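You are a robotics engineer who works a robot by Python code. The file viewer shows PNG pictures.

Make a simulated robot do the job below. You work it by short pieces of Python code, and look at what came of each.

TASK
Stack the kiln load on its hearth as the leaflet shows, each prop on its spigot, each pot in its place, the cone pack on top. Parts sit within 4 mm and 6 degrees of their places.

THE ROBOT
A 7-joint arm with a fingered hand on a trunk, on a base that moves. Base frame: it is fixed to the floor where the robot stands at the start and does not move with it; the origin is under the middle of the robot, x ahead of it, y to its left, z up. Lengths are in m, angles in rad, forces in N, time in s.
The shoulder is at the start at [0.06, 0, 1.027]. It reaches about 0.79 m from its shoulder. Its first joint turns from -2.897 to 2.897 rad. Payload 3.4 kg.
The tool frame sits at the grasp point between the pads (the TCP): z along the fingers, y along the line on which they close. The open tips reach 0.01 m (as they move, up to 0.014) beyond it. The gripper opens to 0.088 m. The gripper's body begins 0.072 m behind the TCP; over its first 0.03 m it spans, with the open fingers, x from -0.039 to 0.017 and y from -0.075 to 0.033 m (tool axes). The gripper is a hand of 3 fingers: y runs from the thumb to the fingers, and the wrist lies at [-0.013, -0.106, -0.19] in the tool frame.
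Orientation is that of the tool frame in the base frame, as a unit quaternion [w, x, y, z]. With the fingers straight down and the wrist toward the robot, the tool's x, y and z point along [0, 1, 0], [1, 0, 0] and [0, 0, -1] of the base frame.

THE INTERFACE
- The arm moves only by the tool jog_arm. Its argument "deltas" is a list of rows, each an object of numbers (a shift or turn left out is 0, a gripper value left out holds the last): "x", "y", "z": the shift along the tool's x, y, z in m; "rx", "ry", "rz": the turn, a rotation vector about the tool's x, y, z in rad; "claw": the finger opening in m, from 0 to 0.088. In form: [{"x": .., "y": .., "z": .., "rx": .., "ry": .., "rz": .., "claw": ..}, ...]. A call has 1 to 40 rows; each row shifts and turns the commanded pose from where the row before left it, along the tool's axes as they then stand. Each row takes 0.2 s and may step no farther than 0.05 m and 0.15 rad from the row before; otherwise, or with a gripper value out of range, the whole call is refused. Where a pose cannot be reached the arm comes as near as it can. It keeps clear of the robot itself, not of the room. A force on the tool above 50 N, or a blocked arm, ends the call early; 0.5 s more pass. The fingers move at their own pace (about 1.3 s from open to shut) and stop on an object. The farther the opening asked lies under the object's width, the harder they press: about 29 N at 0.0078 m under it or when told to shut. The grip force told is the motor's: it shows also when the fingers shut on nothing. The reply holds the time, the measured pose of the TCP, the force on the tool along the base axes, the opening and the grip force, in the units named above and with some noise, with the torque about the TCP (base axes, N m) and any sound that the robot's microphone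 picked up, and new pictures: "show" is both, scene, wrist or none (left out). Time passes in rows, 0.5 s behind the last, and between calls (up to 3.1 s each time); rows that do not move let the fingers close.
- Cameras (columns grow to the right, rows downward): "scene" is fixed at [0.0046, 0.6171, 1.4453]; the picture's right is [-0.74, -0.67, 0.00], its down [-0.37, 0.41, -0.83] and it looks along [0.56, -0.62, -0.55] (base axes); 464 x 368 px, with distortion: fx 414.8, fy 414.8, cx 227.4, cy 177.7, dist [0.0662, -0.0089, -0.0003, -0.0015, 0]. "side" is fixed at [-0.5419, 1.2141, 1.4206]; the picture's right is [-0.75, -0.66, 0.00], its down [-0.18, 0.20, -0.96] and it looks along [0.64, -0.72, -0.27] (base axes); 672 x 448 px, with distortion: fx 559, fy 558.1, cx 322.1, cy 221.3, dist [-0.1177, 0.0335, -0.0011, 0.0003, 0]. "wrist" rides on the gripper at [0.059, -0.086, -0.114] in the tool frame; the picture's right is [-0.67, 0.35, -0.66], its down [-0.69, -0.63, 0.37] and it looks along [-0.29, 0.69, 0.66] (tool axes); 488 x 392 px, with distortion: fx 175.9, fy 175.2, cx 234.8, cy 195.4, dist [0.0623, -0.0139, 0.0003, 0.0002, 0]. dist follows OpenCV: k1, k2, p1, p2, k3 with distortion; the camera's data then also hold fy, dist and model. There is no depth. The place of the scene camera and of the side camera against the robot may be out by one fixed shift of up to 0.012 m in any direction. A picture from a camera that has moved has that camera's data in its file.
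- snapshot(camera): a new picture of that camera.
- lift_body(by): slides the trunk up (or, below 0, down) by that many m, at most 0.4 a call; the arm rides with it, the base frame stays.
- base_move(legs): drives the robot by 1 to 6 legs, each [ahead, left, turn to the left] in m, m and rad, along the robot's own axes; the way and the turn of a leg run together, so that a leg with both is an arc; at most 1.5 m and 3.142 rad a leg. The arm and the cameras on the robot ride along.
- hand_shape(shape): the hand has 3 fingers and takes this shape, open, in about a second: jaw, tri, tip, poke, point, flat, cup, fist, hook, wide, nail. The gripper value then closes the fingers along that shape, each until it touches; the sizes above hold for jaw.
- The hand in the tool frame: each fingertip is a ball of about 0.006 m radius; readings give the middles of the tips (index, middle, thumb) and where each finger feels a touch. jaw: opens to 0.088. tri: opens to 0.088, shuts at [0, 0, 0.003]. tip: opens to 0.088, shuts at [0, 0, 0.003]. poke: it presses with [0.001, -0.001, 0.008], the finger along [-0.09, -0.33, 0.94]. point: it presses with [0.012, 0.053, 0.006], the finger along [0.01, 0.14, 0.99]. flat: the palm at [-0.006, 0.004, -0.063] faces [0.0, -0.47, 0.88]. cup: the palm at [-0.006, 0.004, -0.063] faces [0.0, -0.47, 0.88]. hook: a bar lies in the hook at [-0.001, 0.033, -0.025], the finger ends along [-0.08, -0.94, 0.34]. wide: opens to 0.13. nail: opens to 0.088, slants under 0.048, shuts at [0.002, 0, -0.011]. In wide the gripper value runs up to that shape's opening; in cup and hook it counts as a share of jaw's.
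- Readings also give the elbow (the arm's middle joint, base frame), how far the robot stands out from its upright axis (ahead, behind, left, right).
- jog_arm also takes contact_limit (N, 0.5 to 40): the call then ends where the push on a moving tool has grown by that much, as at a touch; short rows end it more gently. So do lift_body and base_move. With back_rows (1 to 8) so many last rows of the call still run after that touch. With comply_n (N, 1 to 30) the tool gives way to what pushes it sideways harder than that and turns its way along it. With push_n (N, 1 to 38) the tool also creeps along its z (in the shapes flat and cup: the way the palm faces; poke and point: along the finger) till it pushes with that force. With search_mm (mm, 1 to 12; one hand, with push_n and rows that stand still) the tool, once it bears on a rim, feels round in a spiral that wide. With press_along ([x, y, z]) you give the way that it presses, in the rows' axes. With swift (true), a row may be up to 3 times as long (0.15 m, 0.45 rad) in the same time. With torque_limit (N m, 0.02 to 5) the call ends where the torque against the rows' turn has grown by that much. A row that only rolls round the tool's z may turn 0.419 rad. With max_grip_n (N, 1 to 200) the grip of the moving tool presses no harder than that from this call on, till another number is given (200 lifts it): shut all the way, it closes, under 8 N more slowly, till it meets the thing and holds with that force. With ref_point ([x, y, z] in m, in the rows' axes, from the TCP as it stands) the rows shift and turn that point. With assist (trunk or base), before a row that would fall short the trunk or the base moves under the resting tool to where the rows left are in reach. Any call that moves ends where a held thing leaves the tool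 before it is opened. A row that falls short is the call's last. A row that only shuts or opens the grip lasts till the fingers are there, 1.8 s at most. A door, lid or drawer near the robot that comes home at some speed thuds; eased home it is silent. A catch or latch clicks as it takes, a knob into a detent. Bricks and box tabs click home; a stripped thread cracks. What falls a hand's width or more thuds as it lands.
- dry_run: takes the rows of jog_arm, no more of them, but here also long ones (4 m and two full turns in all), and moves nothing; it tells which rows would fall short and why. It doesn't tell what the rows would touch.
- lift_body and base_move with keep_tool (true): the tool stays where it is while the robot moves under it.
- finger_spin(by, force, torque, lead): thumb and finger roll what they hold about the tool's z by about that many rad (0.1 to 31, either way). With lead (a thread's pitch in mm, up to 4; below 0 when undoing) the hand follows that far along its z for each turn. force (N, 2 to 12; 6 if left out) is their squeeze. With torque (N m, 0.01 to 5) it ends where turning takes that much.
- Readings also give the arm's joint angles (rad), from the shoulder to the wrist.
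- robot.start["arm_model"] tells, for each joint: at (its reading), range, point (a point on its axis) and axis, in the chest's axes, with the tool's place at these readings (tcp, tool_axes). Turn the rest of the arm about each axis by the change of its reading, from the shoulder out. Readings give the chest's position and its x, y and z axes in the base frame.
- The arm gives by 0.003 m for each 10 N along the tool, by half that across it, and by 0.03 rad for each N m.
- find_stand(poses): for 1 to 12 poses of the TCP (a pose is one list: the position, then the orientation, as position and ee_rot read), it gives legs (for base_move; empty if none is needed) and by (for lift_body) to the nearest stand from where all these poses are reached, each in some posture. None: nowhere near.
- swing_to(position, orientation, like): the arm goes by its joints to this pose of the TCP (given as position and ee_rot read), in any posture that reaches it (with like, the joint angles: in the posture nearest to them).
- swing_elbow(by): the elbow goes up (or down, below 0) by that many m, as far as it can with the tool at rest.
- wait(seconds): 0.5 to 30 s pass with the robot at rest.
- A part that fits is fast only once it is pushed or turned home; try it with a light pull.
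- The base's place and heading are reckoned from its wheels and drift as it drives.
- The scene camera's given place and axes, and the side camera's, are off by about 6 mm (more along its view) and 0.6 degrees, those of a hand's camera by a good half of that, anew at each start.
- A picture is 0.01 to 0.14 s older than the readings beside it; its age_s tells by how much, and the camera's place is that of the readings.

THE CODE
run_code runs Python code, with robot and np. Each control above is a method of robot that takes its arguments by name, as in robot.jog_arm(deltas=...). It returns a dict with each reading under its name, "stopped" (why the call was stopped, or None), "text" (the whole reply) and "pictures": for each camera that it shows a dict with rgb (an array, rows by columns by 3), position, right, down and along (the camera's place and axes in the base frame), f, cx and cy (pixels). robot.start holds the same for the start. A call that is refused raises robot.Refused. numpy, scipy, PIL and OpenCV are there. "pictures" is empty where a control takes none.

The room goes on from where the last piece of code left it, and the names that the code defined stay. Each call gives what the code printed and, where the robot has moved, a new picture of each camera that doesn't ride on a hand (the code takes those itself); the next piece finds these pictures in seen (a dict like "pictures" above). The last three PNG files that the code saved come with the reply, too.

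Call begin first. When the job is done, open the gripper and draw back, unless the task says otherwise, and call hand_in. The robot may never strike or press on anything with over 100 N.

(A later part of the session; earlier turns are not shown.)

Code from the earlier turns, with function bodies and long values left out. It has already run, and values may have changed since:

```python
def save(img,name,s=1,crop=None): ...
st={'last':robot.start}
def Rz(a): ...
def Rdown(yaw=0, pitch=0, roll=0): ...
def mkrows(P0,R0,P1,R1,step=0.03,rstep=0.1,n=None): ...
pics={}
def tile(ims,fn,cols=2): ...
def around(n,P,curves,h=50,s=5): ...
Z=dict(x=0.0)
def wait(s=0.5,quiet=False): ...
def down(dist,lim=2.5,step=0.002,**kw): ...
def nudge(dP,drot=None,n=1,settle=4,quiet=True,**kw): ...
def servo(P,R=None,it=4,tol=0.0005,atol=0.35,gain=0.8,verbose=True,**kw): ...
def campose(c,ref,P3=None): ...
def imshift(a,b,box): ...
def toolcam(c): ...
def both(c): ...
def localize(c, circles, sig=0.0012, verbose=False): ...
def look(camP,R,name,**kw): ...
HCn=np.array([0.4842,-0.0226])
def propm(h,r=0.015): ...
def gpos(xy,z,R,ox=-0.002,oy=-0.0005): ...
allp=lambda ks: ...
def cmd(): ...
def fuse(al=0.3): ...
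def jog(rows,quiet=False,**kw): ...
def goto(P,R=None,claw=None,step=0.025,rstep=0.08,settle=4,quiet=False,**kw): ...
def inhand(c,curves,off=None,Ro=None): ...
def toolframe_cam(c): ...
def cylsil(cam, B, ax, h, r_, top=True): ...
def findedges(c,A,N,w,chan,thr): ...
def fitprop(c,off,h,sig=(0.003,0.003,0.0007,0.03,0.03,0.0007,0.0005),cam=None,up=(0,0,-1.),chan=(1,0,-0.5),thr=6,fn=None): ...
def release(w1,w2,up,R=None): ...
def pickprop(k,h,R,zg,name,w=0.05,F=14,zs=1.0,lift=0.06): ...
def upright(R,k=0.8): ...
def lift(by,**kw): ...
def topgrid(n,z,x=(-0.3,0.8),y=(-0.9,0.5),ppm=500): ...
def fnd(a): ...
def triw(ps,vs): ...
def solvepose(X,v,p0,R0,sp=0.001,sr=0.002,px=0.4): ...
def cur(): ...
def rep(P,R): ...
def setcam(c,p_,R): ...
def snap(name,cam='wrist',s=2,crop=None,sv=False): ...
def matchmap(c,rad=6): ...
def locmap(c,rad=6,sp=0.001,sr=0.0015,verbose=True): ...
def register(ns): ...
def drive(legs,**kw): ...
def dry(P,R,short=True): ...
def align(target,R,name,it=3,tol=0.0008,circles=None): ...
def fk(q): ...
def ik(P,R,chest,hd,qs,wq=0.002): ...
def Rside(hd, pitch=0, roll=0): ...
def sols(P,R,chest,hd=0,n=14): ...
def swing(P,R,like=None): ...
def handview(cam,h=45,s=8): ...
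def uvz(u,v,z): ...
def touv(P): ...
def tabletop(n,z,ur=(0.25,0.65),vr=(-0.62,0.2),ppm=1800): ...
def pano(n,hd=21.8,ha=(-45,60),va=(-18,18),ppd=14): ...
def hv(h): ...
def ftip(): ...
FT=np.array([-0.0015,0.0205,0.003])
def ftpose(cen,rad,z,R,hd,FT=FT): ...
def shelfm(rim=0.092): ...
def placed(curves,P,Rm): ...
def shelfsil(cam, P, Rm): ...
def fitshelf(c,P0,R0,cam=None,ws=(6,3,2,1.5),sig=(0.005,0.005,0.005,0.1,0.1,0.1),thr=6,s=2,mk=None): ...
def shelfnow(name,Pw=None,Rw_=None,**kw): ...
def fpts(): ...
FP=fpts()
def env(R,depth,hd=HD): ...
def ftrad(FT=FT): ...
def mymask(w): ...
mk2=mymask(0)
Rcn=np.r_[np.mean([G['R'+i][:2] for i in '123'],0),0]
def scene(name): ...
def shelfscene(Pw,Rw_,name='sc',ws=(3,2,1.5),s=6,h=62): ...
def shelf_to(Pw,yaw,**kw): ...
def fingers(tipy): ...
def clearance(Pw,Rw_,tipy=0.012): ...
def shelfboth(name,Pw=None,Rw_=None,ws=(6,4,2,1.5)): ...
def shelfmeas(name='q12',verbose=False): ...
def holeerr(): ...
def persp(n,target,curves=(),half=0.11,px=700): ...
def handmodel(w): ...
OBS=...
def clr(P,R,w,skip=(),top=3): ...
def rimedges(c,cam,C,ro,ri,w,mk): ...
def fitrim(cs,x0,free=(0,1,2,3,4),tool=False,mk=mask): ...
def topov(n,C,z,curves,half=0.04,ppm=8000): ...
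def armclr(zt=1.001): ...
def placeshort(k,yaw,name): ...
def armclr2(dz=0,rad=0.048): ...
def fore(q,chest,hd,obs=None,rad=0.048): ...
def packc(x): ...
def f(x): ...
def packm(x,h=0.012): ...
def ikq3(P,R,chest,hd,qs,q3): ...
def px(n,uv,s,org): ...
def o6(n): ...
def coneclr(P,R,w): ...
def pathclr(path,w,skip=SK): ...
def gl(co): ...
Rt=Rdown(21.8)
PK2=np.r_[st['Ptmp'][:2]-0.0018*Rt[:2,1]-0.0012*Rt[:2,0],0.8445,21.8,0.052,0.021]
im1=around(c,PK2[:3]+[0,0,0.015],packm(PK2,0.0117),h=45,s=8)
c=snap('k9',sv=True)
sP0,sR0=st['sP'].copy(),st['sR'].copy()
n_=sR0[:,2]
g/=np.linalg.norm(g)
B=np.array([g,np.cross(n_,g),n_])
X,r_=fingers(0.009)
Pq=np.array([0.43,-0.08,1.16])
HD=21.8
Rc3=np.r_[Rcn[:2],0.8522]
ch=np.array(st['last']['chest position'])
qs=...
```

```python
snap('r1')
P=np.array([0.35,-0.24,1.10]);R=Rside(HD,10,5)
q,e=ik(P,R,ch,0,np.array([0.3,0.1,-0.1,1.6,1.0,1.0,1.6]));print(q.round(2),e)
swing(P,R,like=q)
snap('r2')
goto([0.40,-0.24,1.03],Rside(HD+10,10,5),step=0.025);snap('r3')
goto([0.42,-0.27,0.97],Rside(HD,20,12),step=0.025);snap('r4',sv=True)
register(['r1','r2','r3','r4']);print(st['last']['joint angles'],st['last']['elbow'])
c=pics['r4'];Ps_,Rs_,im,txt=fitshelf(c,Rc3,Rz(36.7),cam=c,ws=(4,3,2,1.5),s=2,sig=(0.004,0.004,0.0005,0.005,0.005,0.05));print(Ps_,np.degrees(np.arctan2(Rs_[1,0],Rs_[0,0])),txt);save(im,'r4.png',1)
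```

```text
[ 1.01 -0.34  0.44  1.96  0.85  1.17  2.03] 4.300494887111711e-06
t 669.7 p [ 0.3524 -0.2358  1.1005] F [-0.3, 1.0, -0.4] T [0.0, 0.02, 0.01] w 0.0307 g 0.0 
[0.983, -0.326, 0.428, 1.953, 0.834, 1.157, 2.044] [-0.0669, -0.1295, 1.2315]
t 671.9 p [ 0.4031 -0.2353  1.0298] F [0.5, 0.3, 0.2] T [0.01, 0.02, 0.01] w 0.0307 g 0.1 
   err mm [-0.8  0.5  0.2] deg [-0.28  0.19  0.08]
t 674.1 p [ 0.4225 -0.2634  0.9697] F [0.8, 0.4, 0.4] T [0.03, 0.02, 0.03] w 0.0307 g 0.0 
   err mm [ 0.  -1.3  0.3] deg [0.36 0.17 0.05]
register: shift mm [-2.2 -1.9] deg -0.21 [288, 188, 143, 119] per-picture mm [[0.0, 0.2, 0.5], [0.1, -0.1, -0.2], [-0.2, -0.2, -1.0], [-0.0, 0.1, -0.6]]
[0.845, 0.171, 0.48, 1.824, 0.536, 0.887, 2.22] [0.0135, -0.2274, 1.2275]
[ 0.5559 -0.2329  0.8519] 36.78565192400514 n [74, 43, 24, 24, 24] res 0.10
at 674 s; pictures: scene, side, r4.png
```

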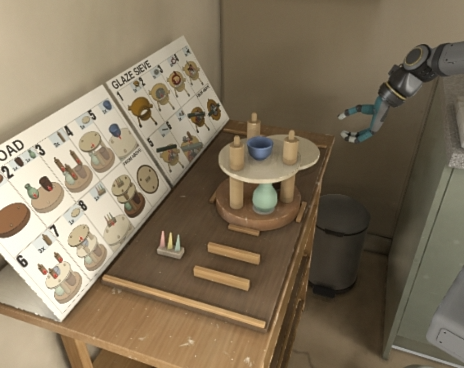

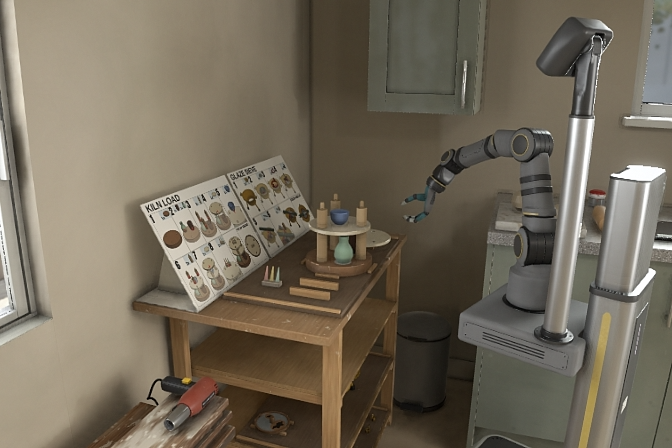

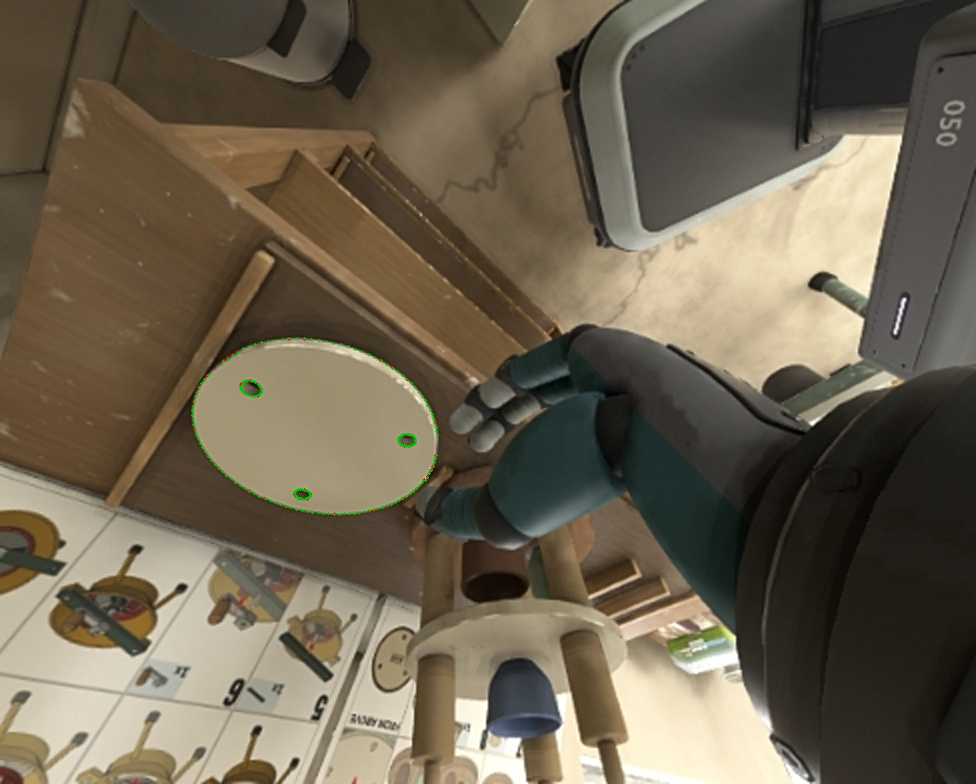

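```python
import linecache
Rc3=np.array([0.5557,-0.2333,0.852])
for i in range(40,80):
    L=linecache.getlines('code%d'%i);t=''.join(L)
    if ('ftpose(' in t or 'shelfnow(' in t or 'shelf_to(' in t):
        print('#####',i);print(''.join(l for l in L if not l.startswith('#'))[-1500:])
```

```text
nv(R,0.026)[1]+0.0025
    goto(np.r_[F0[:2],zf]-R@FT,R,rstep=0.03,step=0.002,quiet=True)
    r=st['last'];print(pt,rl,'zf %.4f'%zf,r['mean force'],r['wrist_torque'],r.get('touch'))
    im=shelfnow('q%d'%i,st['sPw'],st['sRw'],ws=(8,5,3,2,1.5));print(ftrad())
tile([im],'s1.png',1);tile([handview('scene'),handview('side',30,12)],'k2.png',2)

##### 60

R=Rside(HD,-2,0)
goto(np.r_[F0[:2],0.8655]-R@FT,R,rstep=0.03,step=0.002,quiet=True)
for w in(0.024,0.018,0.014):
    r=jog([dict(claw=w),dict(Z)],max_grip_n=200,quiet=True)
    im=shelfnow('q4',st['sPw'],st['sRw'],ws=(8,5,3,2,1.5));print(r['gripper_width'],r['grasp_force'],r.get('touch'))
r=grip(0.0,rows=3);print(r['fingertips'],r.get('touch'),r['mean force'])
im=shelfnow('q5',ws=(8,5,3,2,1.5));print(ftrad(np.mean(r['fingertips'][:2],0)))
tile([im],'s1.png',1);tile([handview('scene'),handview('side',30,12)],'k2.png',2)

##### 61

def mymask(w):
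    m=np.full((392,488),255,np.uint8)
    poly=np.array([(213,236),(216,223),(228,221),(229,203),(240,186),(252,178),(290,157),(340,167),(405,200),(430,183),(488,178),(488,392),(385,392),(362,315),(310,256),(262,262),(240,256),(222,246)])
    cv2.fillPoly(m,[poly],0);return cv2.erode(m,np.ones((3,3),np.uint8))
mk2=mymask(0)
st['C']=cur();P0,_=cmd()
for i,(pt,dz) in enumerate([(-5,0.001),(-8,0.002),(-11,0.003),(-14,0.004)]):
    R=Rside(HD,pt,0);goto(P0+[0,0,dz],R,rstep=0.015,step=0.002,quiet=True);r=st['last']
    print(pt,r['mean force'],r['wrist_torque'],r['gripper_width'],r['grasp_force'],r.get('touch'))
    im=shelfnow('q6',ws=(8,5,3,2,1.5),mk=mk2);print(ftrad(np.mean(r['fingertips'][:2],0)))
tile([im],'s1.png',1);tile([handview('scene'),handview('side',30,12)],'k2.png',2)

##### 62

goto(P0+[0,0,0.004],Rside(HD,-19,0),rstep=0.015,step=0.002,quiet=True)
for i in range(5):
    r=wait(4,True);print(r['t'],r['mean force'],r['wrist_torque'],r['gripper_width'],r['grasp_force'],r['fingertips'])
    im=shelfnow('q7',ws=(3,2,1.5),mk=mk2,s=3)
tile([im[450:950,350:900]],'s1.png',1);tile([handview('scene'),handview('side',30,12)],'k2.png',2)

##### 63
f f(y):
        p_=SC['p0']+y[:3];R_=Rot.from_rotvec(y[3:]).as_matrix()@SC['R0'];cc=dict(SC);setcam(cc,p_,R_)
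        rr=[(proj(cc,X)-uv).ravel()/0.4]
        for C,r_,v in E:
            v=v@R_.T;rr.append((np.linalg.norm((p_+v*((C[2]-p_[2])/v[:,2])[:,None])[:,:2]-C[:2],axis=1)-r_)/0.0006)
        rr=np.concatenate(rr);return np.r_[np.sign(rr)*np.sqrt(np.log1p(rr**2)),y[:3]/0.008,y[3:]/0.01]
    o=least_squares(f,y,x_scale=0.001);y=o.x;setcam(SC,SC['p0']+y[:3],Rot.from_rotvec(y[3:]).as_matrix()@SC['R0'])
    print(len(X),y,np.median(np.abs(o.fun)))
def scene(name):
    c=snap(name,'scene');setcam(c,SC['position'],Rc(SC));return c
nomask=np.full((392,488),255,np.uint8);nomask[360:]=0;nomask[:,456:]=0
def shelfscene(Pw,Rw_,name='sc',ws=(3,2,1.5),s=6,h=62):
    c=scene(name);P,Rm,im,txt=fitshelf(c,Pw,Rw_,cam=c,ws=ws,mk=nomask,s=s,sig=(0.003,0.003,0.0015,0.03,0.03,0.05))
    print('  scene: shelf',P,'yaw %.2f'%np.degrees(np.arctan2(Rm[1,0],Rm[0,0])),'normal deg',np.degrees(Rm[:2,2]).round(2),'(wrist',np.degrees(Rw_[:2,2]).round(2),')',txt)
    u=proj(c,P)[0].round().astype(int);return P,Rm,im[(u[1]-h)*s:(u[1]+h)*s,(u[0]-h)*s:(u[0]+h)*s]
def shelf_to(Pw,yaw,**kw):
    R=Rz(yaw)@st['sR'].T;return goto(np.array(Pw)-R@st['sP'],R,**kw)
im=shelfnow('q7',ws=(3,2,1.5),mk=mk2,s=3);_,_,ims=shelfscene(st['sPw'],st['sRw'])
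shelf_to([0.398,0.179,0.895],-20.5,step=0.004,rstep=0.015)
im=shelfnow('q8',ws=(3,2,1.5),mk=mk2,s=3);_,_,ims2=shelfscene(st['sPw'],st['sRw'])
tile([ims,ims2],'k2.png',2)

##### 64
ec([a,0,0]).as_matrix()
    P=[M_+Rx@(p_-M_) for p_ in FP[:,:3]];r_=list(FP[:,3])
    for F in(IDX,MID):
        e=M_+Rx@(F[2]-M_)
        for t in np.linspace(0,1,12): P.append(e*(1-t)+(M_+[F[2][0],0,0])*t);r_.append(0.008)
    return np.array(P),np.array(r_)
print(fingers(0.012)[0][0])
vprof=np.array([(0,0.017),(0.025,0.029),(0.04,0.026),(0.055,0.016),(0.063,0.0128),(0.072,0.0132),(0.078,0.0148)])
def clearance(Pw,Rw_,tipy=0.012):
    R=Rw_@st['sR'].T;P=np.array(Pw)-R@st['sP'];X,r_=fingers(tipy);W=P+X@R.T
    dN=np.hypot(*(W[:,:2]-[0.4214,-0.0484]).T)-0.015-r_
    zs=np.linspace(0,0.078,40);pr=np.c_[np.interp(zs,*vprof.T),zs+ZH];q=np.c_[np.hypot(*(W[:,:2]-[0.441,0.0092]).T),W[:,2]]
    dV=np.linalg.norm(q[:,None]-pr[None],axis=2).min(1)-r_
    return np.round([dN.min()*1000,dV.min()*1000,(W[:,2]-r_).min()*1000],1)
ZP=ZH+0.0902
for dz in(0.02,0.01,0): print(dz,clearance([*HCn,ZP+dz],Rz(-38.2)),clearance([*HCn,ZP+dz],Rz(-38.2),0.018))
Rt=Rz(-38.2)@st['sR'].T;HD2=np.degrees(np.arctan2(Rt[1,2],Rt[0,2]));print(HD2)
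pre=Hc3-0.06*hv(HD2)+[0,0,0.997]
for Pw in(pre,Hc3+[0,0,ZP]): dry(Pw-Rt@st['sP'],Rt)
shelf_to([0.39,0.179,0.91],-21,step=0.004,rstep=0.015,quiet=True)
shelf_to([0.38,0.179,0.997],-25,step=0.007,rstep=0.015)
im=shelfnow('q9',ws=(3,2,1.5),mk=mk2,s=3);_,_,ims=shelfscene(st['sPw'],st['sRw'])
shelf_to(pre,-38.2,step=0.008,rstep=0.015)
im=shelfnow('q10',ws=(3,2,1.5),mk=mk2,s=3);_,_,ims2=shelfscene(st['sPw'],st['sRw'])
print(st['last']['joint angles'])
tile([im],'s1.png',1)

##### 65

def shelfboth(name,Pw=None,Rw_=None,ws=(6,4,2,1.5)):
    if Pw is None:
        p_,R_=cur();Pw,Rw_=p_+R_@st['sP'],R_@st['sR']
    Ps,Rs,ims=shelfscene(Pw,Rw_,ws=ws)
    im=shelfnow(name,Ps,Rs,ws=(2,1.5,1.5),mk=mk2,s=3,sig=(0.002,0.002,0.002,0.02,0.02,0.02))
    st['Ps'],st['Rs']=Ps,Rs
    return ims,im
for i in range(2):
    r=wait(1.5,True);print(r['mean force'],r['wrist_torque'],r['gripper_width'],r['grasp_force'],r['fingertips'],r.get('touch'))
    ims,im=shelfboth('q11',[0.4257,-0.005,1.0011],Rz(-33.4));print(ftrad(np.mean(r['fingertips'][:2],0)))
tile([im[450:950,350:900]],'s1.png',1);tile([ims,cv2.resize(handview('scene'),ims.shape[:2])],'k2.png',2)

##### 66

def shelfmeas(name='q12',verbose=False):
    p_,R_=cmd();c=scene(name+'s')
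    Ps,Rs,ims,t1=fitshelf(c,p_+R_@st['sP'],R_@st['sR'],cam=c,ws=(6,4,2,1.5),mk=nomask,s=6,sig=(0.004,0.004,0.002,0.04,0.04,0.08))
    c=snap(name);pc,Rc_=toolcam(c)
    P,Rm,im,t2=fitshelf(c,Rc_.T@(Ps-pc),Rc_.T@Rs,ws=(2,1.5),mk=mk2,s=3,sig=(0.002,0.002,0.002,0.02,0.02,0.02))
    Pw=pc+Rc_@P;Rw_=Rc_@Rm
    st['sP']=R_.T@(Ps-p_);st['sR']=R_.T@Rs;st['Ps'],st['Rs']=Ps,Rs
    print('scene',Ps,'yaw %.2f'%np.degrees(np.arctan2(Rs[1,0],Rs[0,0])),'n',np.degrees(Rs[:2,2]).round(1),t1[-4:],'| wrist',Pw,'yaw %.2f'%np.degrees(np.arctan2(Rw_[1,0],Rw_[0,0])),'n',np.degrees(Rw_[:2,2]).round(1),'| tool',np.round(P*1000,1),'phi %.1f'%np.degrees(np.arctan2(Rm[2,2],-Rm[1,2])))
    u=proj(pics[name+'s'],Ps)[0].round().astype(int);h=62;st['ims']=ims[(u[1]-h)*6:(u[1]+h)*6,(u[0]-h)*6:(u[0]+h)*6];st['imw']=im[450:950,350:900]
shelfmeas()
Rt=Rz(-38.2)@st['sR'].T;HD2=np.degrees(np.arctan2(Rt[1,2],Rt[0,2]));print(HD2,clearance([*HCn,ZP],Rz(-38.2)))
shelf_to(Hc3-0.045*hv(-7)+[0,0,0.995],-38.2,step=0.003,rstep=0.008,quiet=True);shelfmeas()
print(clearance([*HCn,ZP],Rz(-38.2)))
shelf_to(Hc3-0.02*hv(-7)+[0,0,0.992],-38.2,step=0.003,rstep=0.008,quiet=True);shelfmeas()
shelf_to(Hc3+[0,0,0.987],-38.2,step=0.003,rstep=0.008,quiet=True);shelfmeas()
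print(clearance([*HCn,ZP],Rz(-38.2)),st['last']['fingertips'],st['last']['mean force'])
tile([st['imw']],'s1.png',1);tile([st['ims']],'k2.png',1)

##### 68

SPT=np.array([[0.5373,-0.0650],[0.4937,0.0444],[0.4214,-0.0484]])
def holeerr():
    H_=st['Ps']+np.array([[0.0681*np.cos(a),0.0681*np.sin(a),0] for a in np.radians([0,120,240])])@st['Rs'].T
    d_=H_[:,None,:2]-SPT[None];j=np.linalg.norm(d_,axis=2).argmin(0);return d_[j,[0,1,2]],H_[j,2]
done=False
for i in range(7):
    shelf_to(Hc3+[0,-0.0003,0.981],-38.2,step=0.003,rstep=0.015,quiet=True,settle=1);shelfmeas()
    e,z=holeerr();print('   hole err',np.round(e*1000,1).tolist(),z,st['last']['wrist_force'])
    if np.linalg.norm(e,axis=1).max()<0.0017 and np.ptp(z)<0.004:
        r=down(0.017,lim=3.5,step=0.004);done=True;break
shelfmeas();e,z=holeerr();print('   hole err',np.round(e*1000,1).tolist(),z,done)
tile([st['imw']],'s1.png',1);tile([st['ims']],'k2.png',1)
at 674 s; pictures: none, as the robot has not moved
```

```python
Lcn=Rc3*[1,1,0]
R=Rside(HD,30,20);top_,bot_=env(R,0.027,HD);zf=0.8319-bot_;print(top_,bot_,zf,st['last']['fingertips'])
print(clr(ftpose(Lcn,0.066,zf,R,HD),R,0.03,skip=('shelfR',)))
goto(ftpose(Lcn,0.135,0.875,R,HD),R,step=0.015,quiet=True)
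goto(ftpose(Lcn,0.115,zf+0.004,R,HD),R,step=0.008,contact_limit=2.5)
im=shelfnow('p5',Rc3,Rz(36.8),ws=(4,3,2,1.5));print(ftrad());print(st['last']['joint angles'],st['last']['elbow'])
tile([im],'s1.png',1);tile([handview('scene'),handview('side',30,12)],'k2.png',2)
```

```text
0.008206825525538317 -0.009712847391387024 0.841612847391387 [[0.0052, 0.0213, 0.0027], [-0.0085, 0.0211, 0.0028], [0.0003, -0.0207, 0.0022]]
[('hearth', 122), ('stack', 130), ('upR', 169)]
t 678.6 p [ 0.4652 -0.2736  0.8643] F [0.1, 0.4, -0.4] T [0.01, -0.01, 0.01] w 0.0307 g 0.1 
   err mm [-1.  -0.2 -0.9] deg [ 0.18  0.01 -0.13]
p5 shelf [ 0.5562 -0.2329  0.8529] yaw 36.85 far-down -0.08 left-down -0.20 | in tool mm [-22.3 -38.7  99.3] phi -31.70 n [68, 31, 24, 0, 24] res 0.10
radial 114.8 z -5.8 angle 164.9
[0.688, 0.579, 0.419, 1.567, 0.283, 0.876, 2.477] [0.0927, -0.2789, 1.1759]
at 679 s; pictures: scene, side, s1.png, k2.png
```

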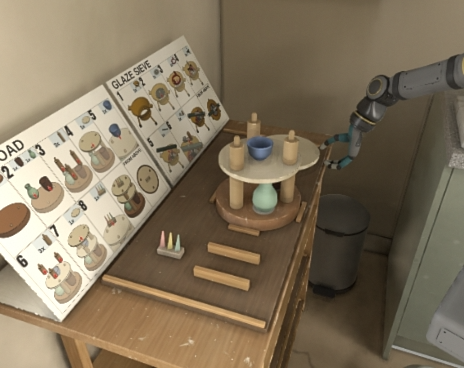

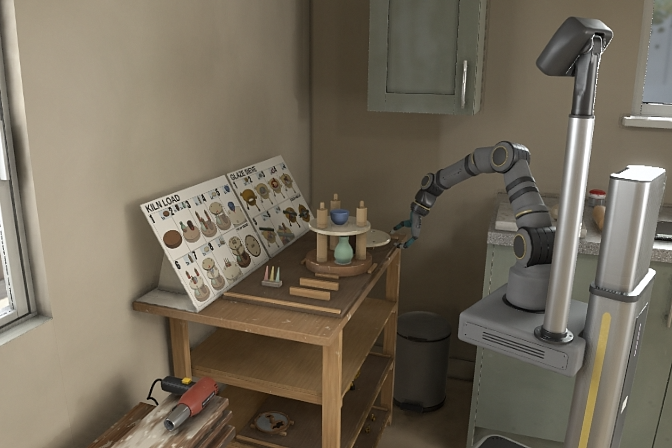

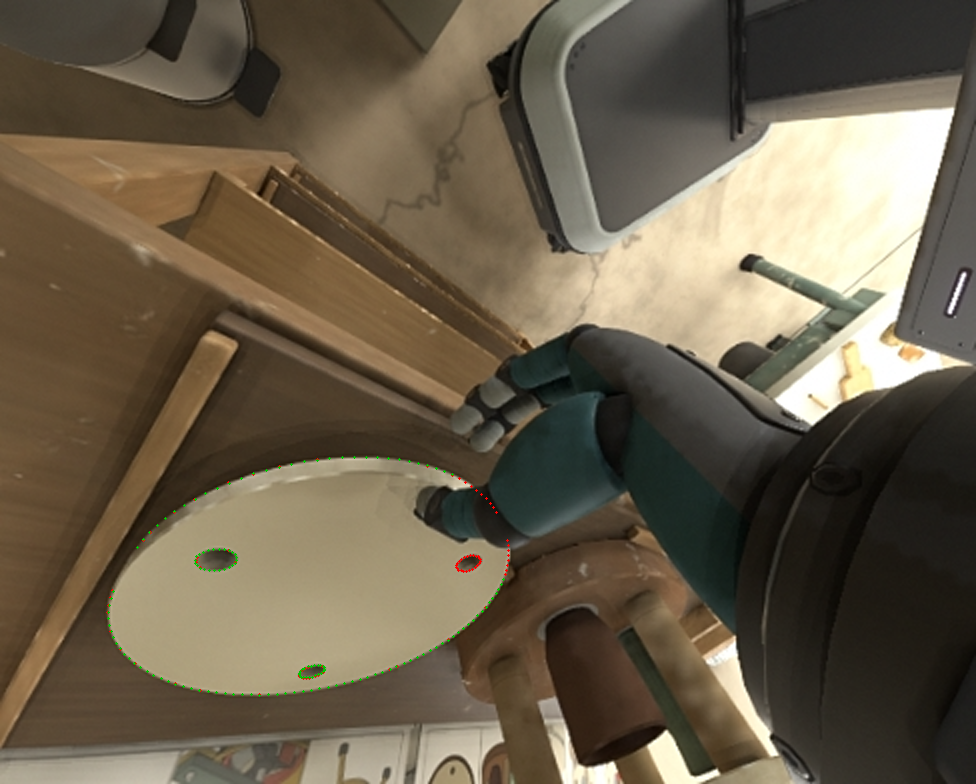

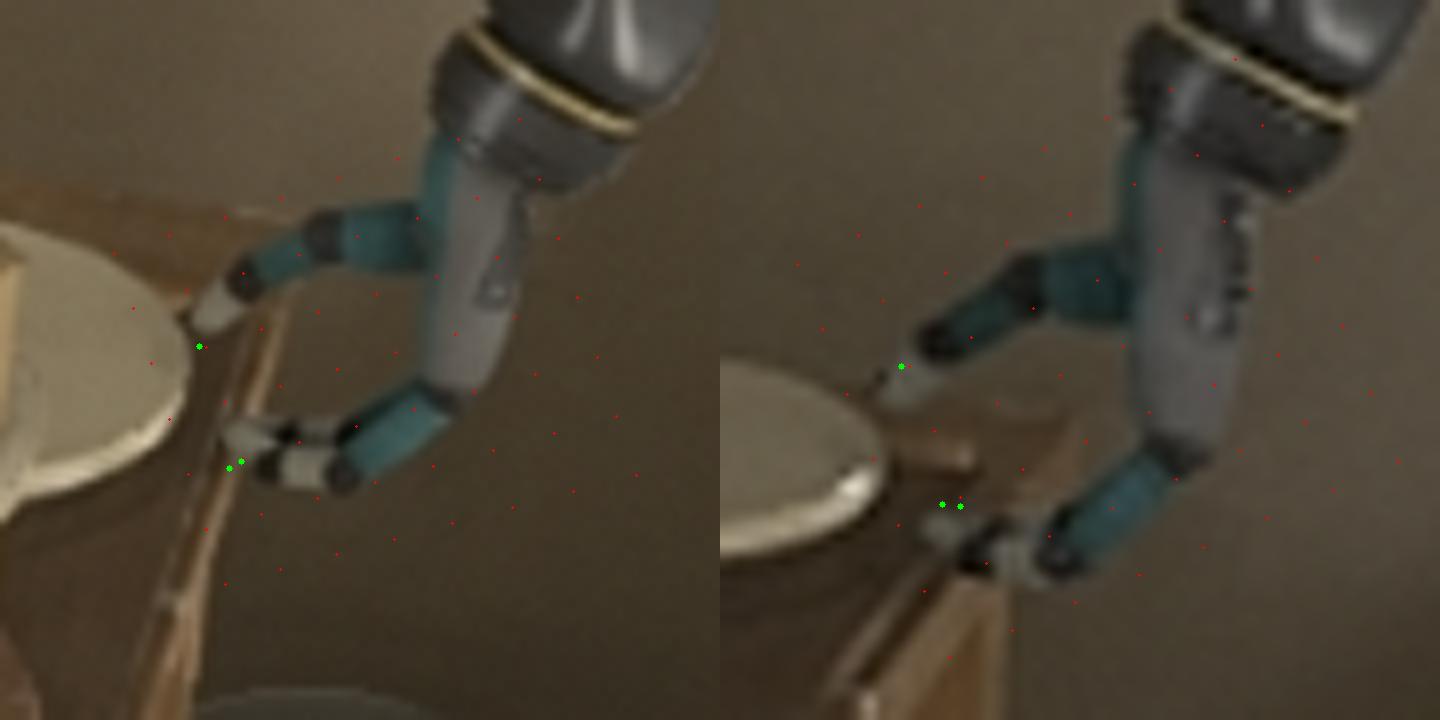

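```python
goto(ftpose(Lcn,0.100,zf+0.002,R,HD),R,step=0.005,contact_limit=2.5,quiet=True)
goto(ftpose(Lcn,0.088,zf+0.0015,R,HD),R,step=0.003,contact_limit=2.5)
r=down(0.005,lim=1.5,step=0.0007);r=wait();print(r['mean force'],r.get('touch'),'FT z',(cur()[0]+cur()[1]@FT)[2],'model',zf)
im=shelfnow('p8',st['sPw'],st['sRw']);print(ftrad())
```

```text
t 682.0 p [ 0.488  -0.2643  0.8608] F [0.8, -0.1, 0.0] T [-0.01, 0.03, 0.0] w 0.0307 g 0.1 
   err mm [1.2 0.8 0.1] deg [ 0.18  0.01 -0.13]
t 683.5 p [ 0.4872 -0.2622  0.8595] F [0.1, -0.6, 1.8] T [-0.01, 0.03, 0.0] w 0.0305 g 0.1 STOP:stopped in row 5: the force on the tool changed by as much as was asked; the commanded pose now lies on the row's line, as far along as the tool got
t 684.0 p [ 0.4875 -0.2625  0.8596] F [-0.3, -0.5, 1.1] T [0.03, 0.04, 0.02] w 0.0307 g 0.0 
[-0.22, -0.24, 1.52] [None, [-0.0076, 0.0381, -0.0028], None] FT z 0.8418739488474228 model 0.841612847391387
p8 shelf [ 0.5566 -0.2336  0.8526] yaw 36.86 far-down -0.14 left-down -0.27 | in tool mm [-18.2 -30.9  74.5] phi -31.79 n [67, 26, 24, 0, 24] res 0.12
radial 89.0 z -10.6 angle 164.0
at 684 s; pictures: scene, side
```

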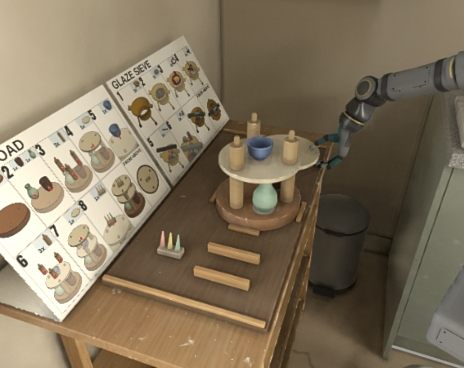

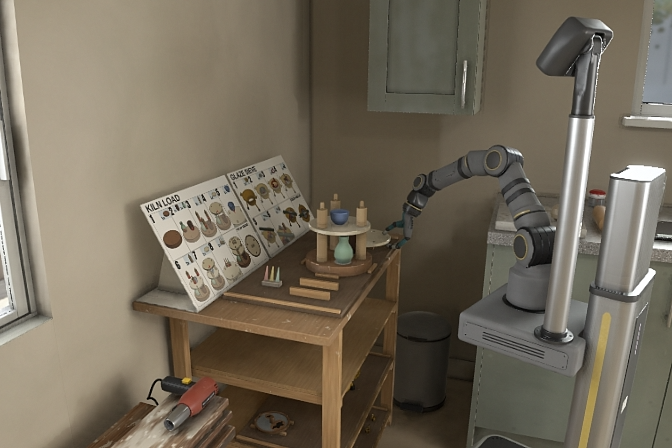

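```python
r=nudge(hv(HD)*0.012-hv(HD+90)*0.0008+[0,0,0.0007],n=5,contact_limit=2.5,settle=2,quiet=False);print(r.get('touch'))
im=shelfnow('p9',st['sPw'],st['sRw']);print(ftrad())
assert not r['stopped']
r=nudge(hv(HD)*0.012,n=5,contact_limit=2.5,settle=2,quiet=False);print(r.get('touch'))
im=shelfnow('p10',st['sPw'],st['sRw']);print(ftrad())
assert not r['stopped']
p_,R_=cmd();F0=p_+R_@FT
for i,(pt,rl) in enumerate([(24,12),(17,3)]):
    R=Rside(HD,pt,rl);zf=0.832-env(R,0.026,HD)[1]+0.002
    goto(np.r_[F0[:2],zf]-R@FT,R,rstep=0.03,step=0.002,quiet=True)
    r=st['last'];print(pt,rl,'zf %.4f'%zf,r['mean force'],r['wrist_torque'],r.get('touch'))
    im=shelfnow('q%d'%i,st['sPw'],st['sRw'],ws=(8,5,3,2,1.5));print(ftrad())
tile([im],'s1.png',1);tile([handview('scene'),handview('side',30,12)],'k2.png',2)
```

```text
t 685.5 p [ 0.4989 -0.2613  0.8597] F [-0.1, 0.4, 1.1] T [0.03, 0.02, -0.04] w 0.0306 g 0.0 
[None, [-0.0073, 0.0375, -0.0025], None]
p9 shelf [ 0.5558 -0.2333  0.8528] yaw 36.78 far-down -0.13 left-down -0.28 | in tool mm [-17.  -24.5  64.6] phi -31.84 n [65, 24, 24, 0, 24] res 0.11
radial 77.2 z -10.0 angle 164.6
t 687.1 p [ 0.5108 -0.2548  0.8589] F [-0.6, -0.8, 1.4] T [-0.01, 0.05, 0.0] w 0.0306 g 0.1 
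[None, [-0.0071, 0.0373, -0.0017], None]
p10 shelf [ 0.5565 -0.2337  0.8526] yaw 36.80 far-down -0.06 left-down -0.20 | in tool mm [-15.1 -19.1  53.3] phi -31.84 n [64, 22, 24, 0, 24] res 0.11
radial 64.5 z -10.8 angle 164.6
24 12 zf 0.8471 [0.44, -0.17, -2.33] [-0.01, -0.04, -0.02] [[0.006, 0.0248, -0.0249], [-0.0105, 0.0177, 0.0009], None]
q0 shelf [ 0.556  -0.2351  0.8537] yaw 36.81 far-down 0.24 left-down -0.32 | in tool mm [-7.4 -8.8 59. ] phi -23.76 n [61, 20, 24, 0, 24] res 0.09
radial 63.3 z -5.3 angle 164.3
17 3 zf 0.8532 [0.53, -0.09, -2.5] [-0.01, -0.01, -0.03] [[0.0044, 0.0157, 0.0018], [-0.0093, 0.0171, 0.0018], None]
q1 shelf [ 0.5558 -0.233   0.8542] yaw 36.47 far-down 2.01 left-down -0.31 | in tool mm [-2.1  0.6 62.2] phi -14.77 n [54, 19, 24, 0, 24] res 0.08
radial 62.3 z -4.2 angle 164.9
at 692 s; pictures: scene, side, s1.png, k2.png
```

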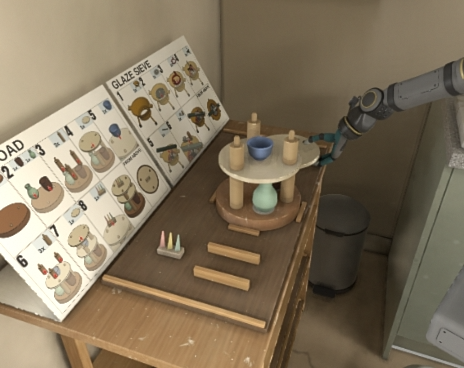

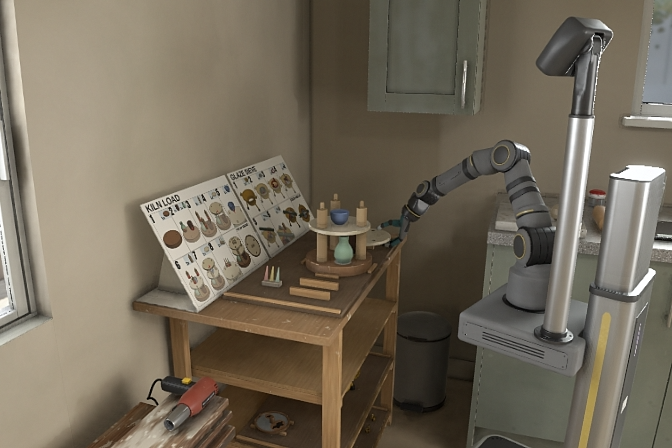

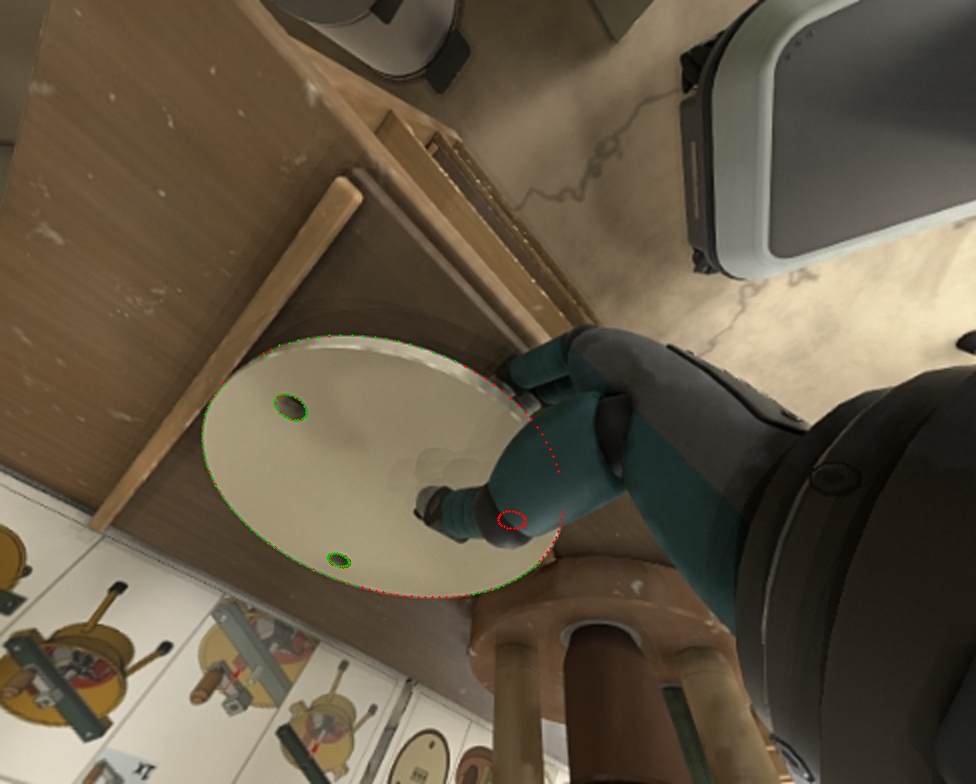

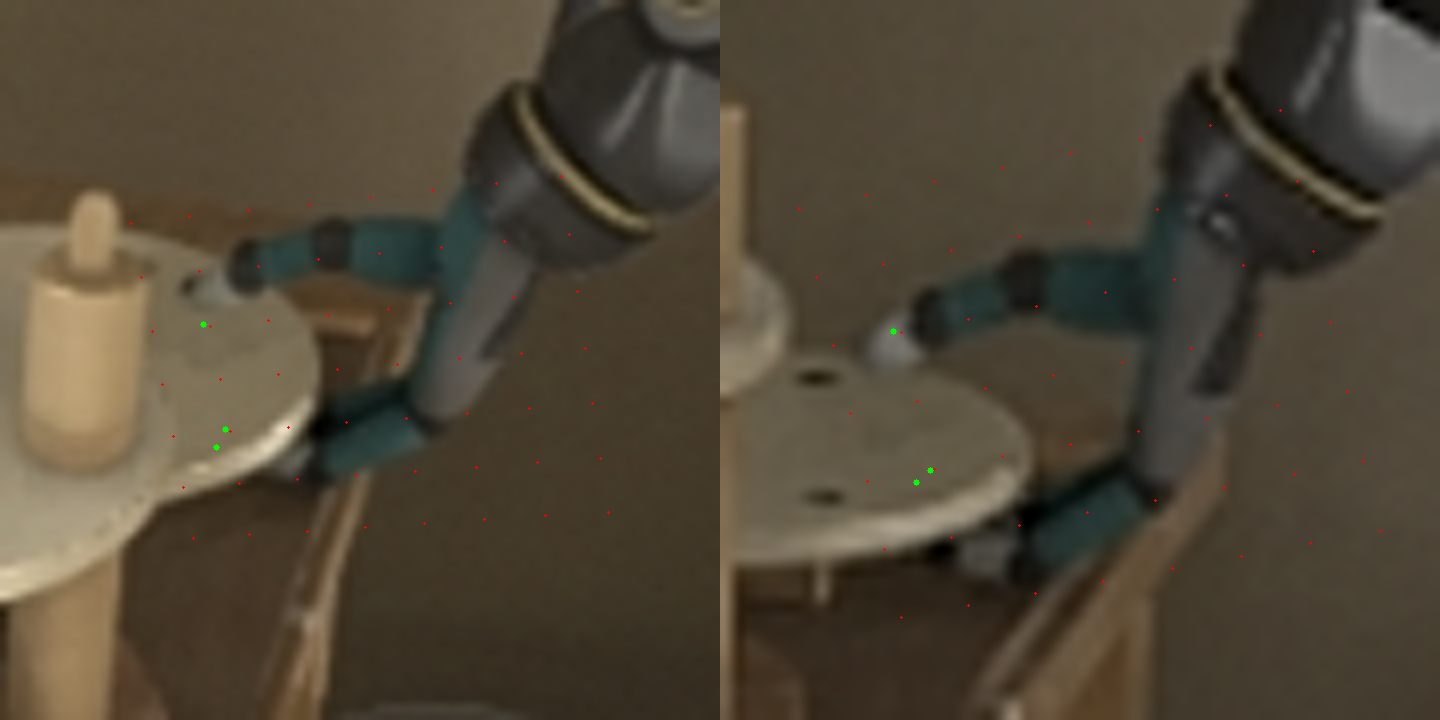

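```python
R=Rside(HD,12,0);zf=0.832-env(R,0.026,HD)[1]+0.002
goto(np.r_[F0[:2],zf]-R@FT,R,rstep=0.03,step=0.002,quiet=True);print(zf)
im=shelfnow('q2',st['sPw'],st['sRw'],ws=(8,5,3,2,1.5));print(ftrad())
p_,R_=cmd();rows=mkrows(p_,R_,p_-[0,0,0.002],R_,n=3);rows[0]['claw']=0.0
r=jog(rows+[dict(Z)]*4,max_grip_n=200);print(r['fingertips'],r.get('touch'),r['mean force'])
im=shelfnow('q3',st['sPw'],st['sRw'],ws=(8,5,3,2,1.5),mk=mk2);FTc=np.mean(r['fingertips'][:2],0);print(ftrad(FTc),'thumb',ftrad(np.array(r['fingertips'][2])))
def lowest(R,tipy):
    X,r_=fingers(tipy);return ((X@R.T)[:,2]-r_).min()
print(cmd()[0][2]+lowest(R,FTc[1]),[(pt,round(0.836-lowest(Rside(HD,pt,0),FTc[1]),4)) for pt in(6,0,-6,-12,-18,-22)],cmd()[0])
tile([im],'s1.png',1);tile([handview('scene'),handview('side',30,12)],'k2.png',2)
```

```text
0.8568442207107092
q2 shelf [ 0.5556 -0.2329  0.8567] yaw 36.24 far-down 3.58 left-down -0.29 | in tool mm [-0.9  7.  64.7] phi -8.41 n [52, 19, 24, 0, 24] res 0.11
radial 63.0 z -4.3 angle 165.1
t 698.3 p [ 0.5023 -0.2499  0.8755] F [1.3, 0.4, 0.7] T [-0.03, 0.01, 0.01] w 0.0144 g 29.0 
[[0.0052, 0.0183, 0.0031], [-0.0096, 0.0191, 0.0033], [0.0013, 0.0033, -0.0008]] [[0.0047, 0.0158, 0.0019], [-0.0102, 0.0158, 0.0019], [0.0004, 0.0059, -0.0009]] [1.09, 0.4, 0.12]
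q3 shelf [ 0.5541 -0.2334  0.8585] yaw 35.95 far-down 3.24 left-down -0.18 | in tool mm [-1.   5.9 64. ] phi -8.79 n [79, 20, 24, 13, 24] res 0.12
radial 62.0 z -3.4 angle 164.8 thumb radial 63.7 z 12.4 angle 168.0
0.8317300427808936 [(6, np.float64(0.8833)), (0, np.float64(0.8865)), (-6, np.float64(0.8893)), (-12, np.float64(0.8915)), (-18, np.float64(0.8948)), (-22, np.float64(0.8988))] [ 0.4969 -0.258   0.8753]
at 698 s; pictures: scene, side, s1.png, k2.png
```

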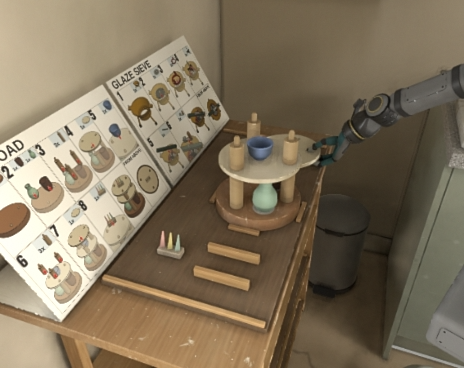

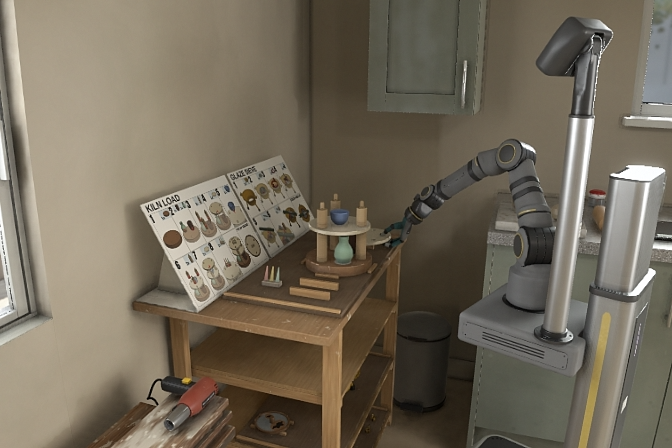

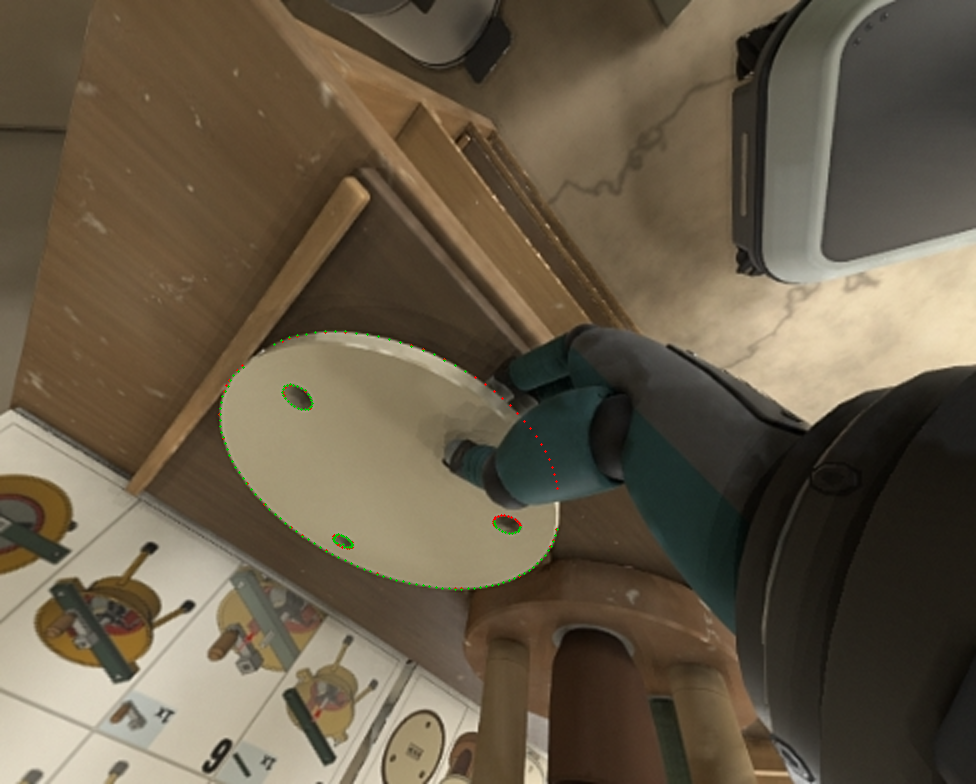

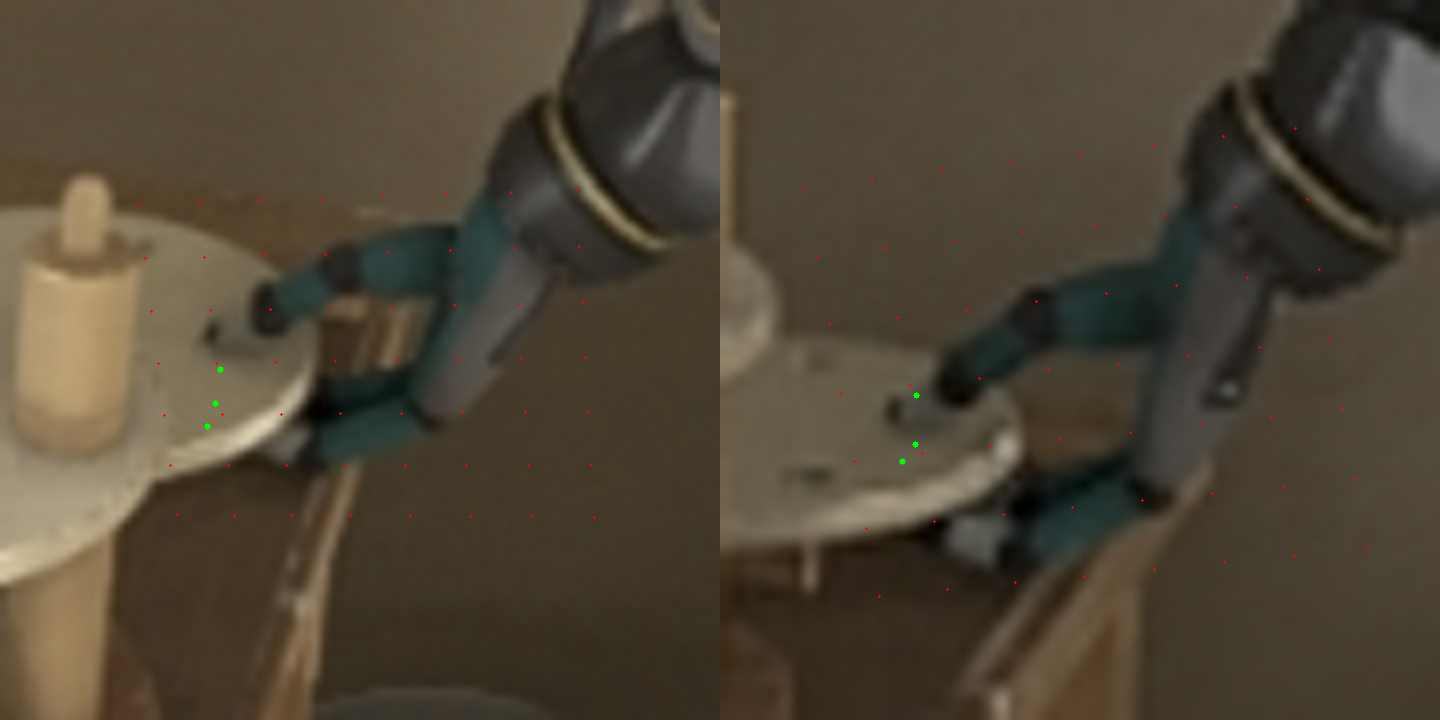

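```python
PC=np.array([0,0.011,0.002]);p_,R_=cmd();G0=p_+R_@PC
for pt,z in((6,0.882),(0,0.8855),(-6,0.8885),(-11,0.891)):
    R=Rside(HD,pt,0);P=G0-R@PC;P[2]=z
    goto(P,R,rstep=0.02,step=0.002,quiet=True);r=st['last']
    print(pt,r['mean force'],r['wrist_torque'],r['gripper_width'],r['grasp_force'],r['fingertips'])
    im=shelfnow('q6',st['sPw']+[0,0,0.002],st['sRw'],ws=(10,6,3,2,1.5),mk=mk2);print(ftrad(np.mean(r['fingertips'][:2],0)),'thumb',ftrad(np.array(r['fingertips'][2])))
tile([im],'s1.png',1);tile([handview('scene'),handview('side',30,12)],'k2.png',2)
```

```text
6 [0.35, 0.18, -3.65] [-0.05, 0.06, 0.03] 0.0135 29.1 [[0.0022, 0.0179, 0.0033], [-0.0088, 0.0178, 0.0026], [0.0005, 0.0004, -0.0002]]
q6 shelf [ 0.5534 -0.2323  0.8618] yaw 36.17 far-down 6.86 left-down -0.18 | in tool mm [-2.  15.2 64.3] phi 0.69 n [76, 20, 24, 11, 24] res 0.13
radial 61.4 z -3.3 angle 164.4 thumb radial 64.8 z 14.1 angle 167.8
0 [0.3, 0.13, -3.51] [-0.02, 0.12, 0.02] 0.0138 28.6 [[0.0043, 0.016, 0.0026], [-0.01, 0.0167, 0.0018], [0.0002, 0.0002, 0.0009]]
q6 shelf [ 0.5528 -0.2322  0.8635] yaw 36.26 far-down 8.76 left-down -0.15 | in tool mm [-1.8 22.6 62.9] phi 8.48 n [76, 21, 24, 10, 24] res 0.10
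radial 61.0 z -2.8 angle 164.7 thumb radial 64.6 z 13.0 angle 167.4
-6 [0.06, 0.35, -4.36] [-0.08, 0.28, -0.01] 0.0134 29.0 [[0.0061, 0.0161, 0.0011], [-0.0091, 0.0185, 0.0023], [-0.0001, -0.0013, 0.0012]]
q6 shelf [ 0.5522 -0.2342  0.8664] yaw 35.47 far-down 9.46 left-down 2.11 | in tool mm [-0.3 29.5 61.2] phi 15.19 n [75, 20, 24, 0, 24] res 0.10
radial 60.7 z -3.8 angle 165.2 thumb radial 66.0 z 14.0 angle 167.1
-11 [0.14, 0.01, -4.95] [-0.12, 0.31, -0.01] 0.0133 29.1 [[0.0049, 0.0157, 0.0025], [-0.0091, 0.0185, 0.0023], [0.0006, -0.0012, 0.0006]]
q6 shelf [ 0.5542 -0.2334  0.8699] yaw 34.72 far-down 8.31 left-down -1.07 | in tool mm [-0.1 33.4 60. ] phi 18.92 n [75, 21, 24, 0, 24] res 0.09
radial 59.8 z -3.3 angle 165.2 thumb radial 67.4 z 13.5 angle 167.5
at 707 s; pictures: scene, side, s1.png, k2.png
```

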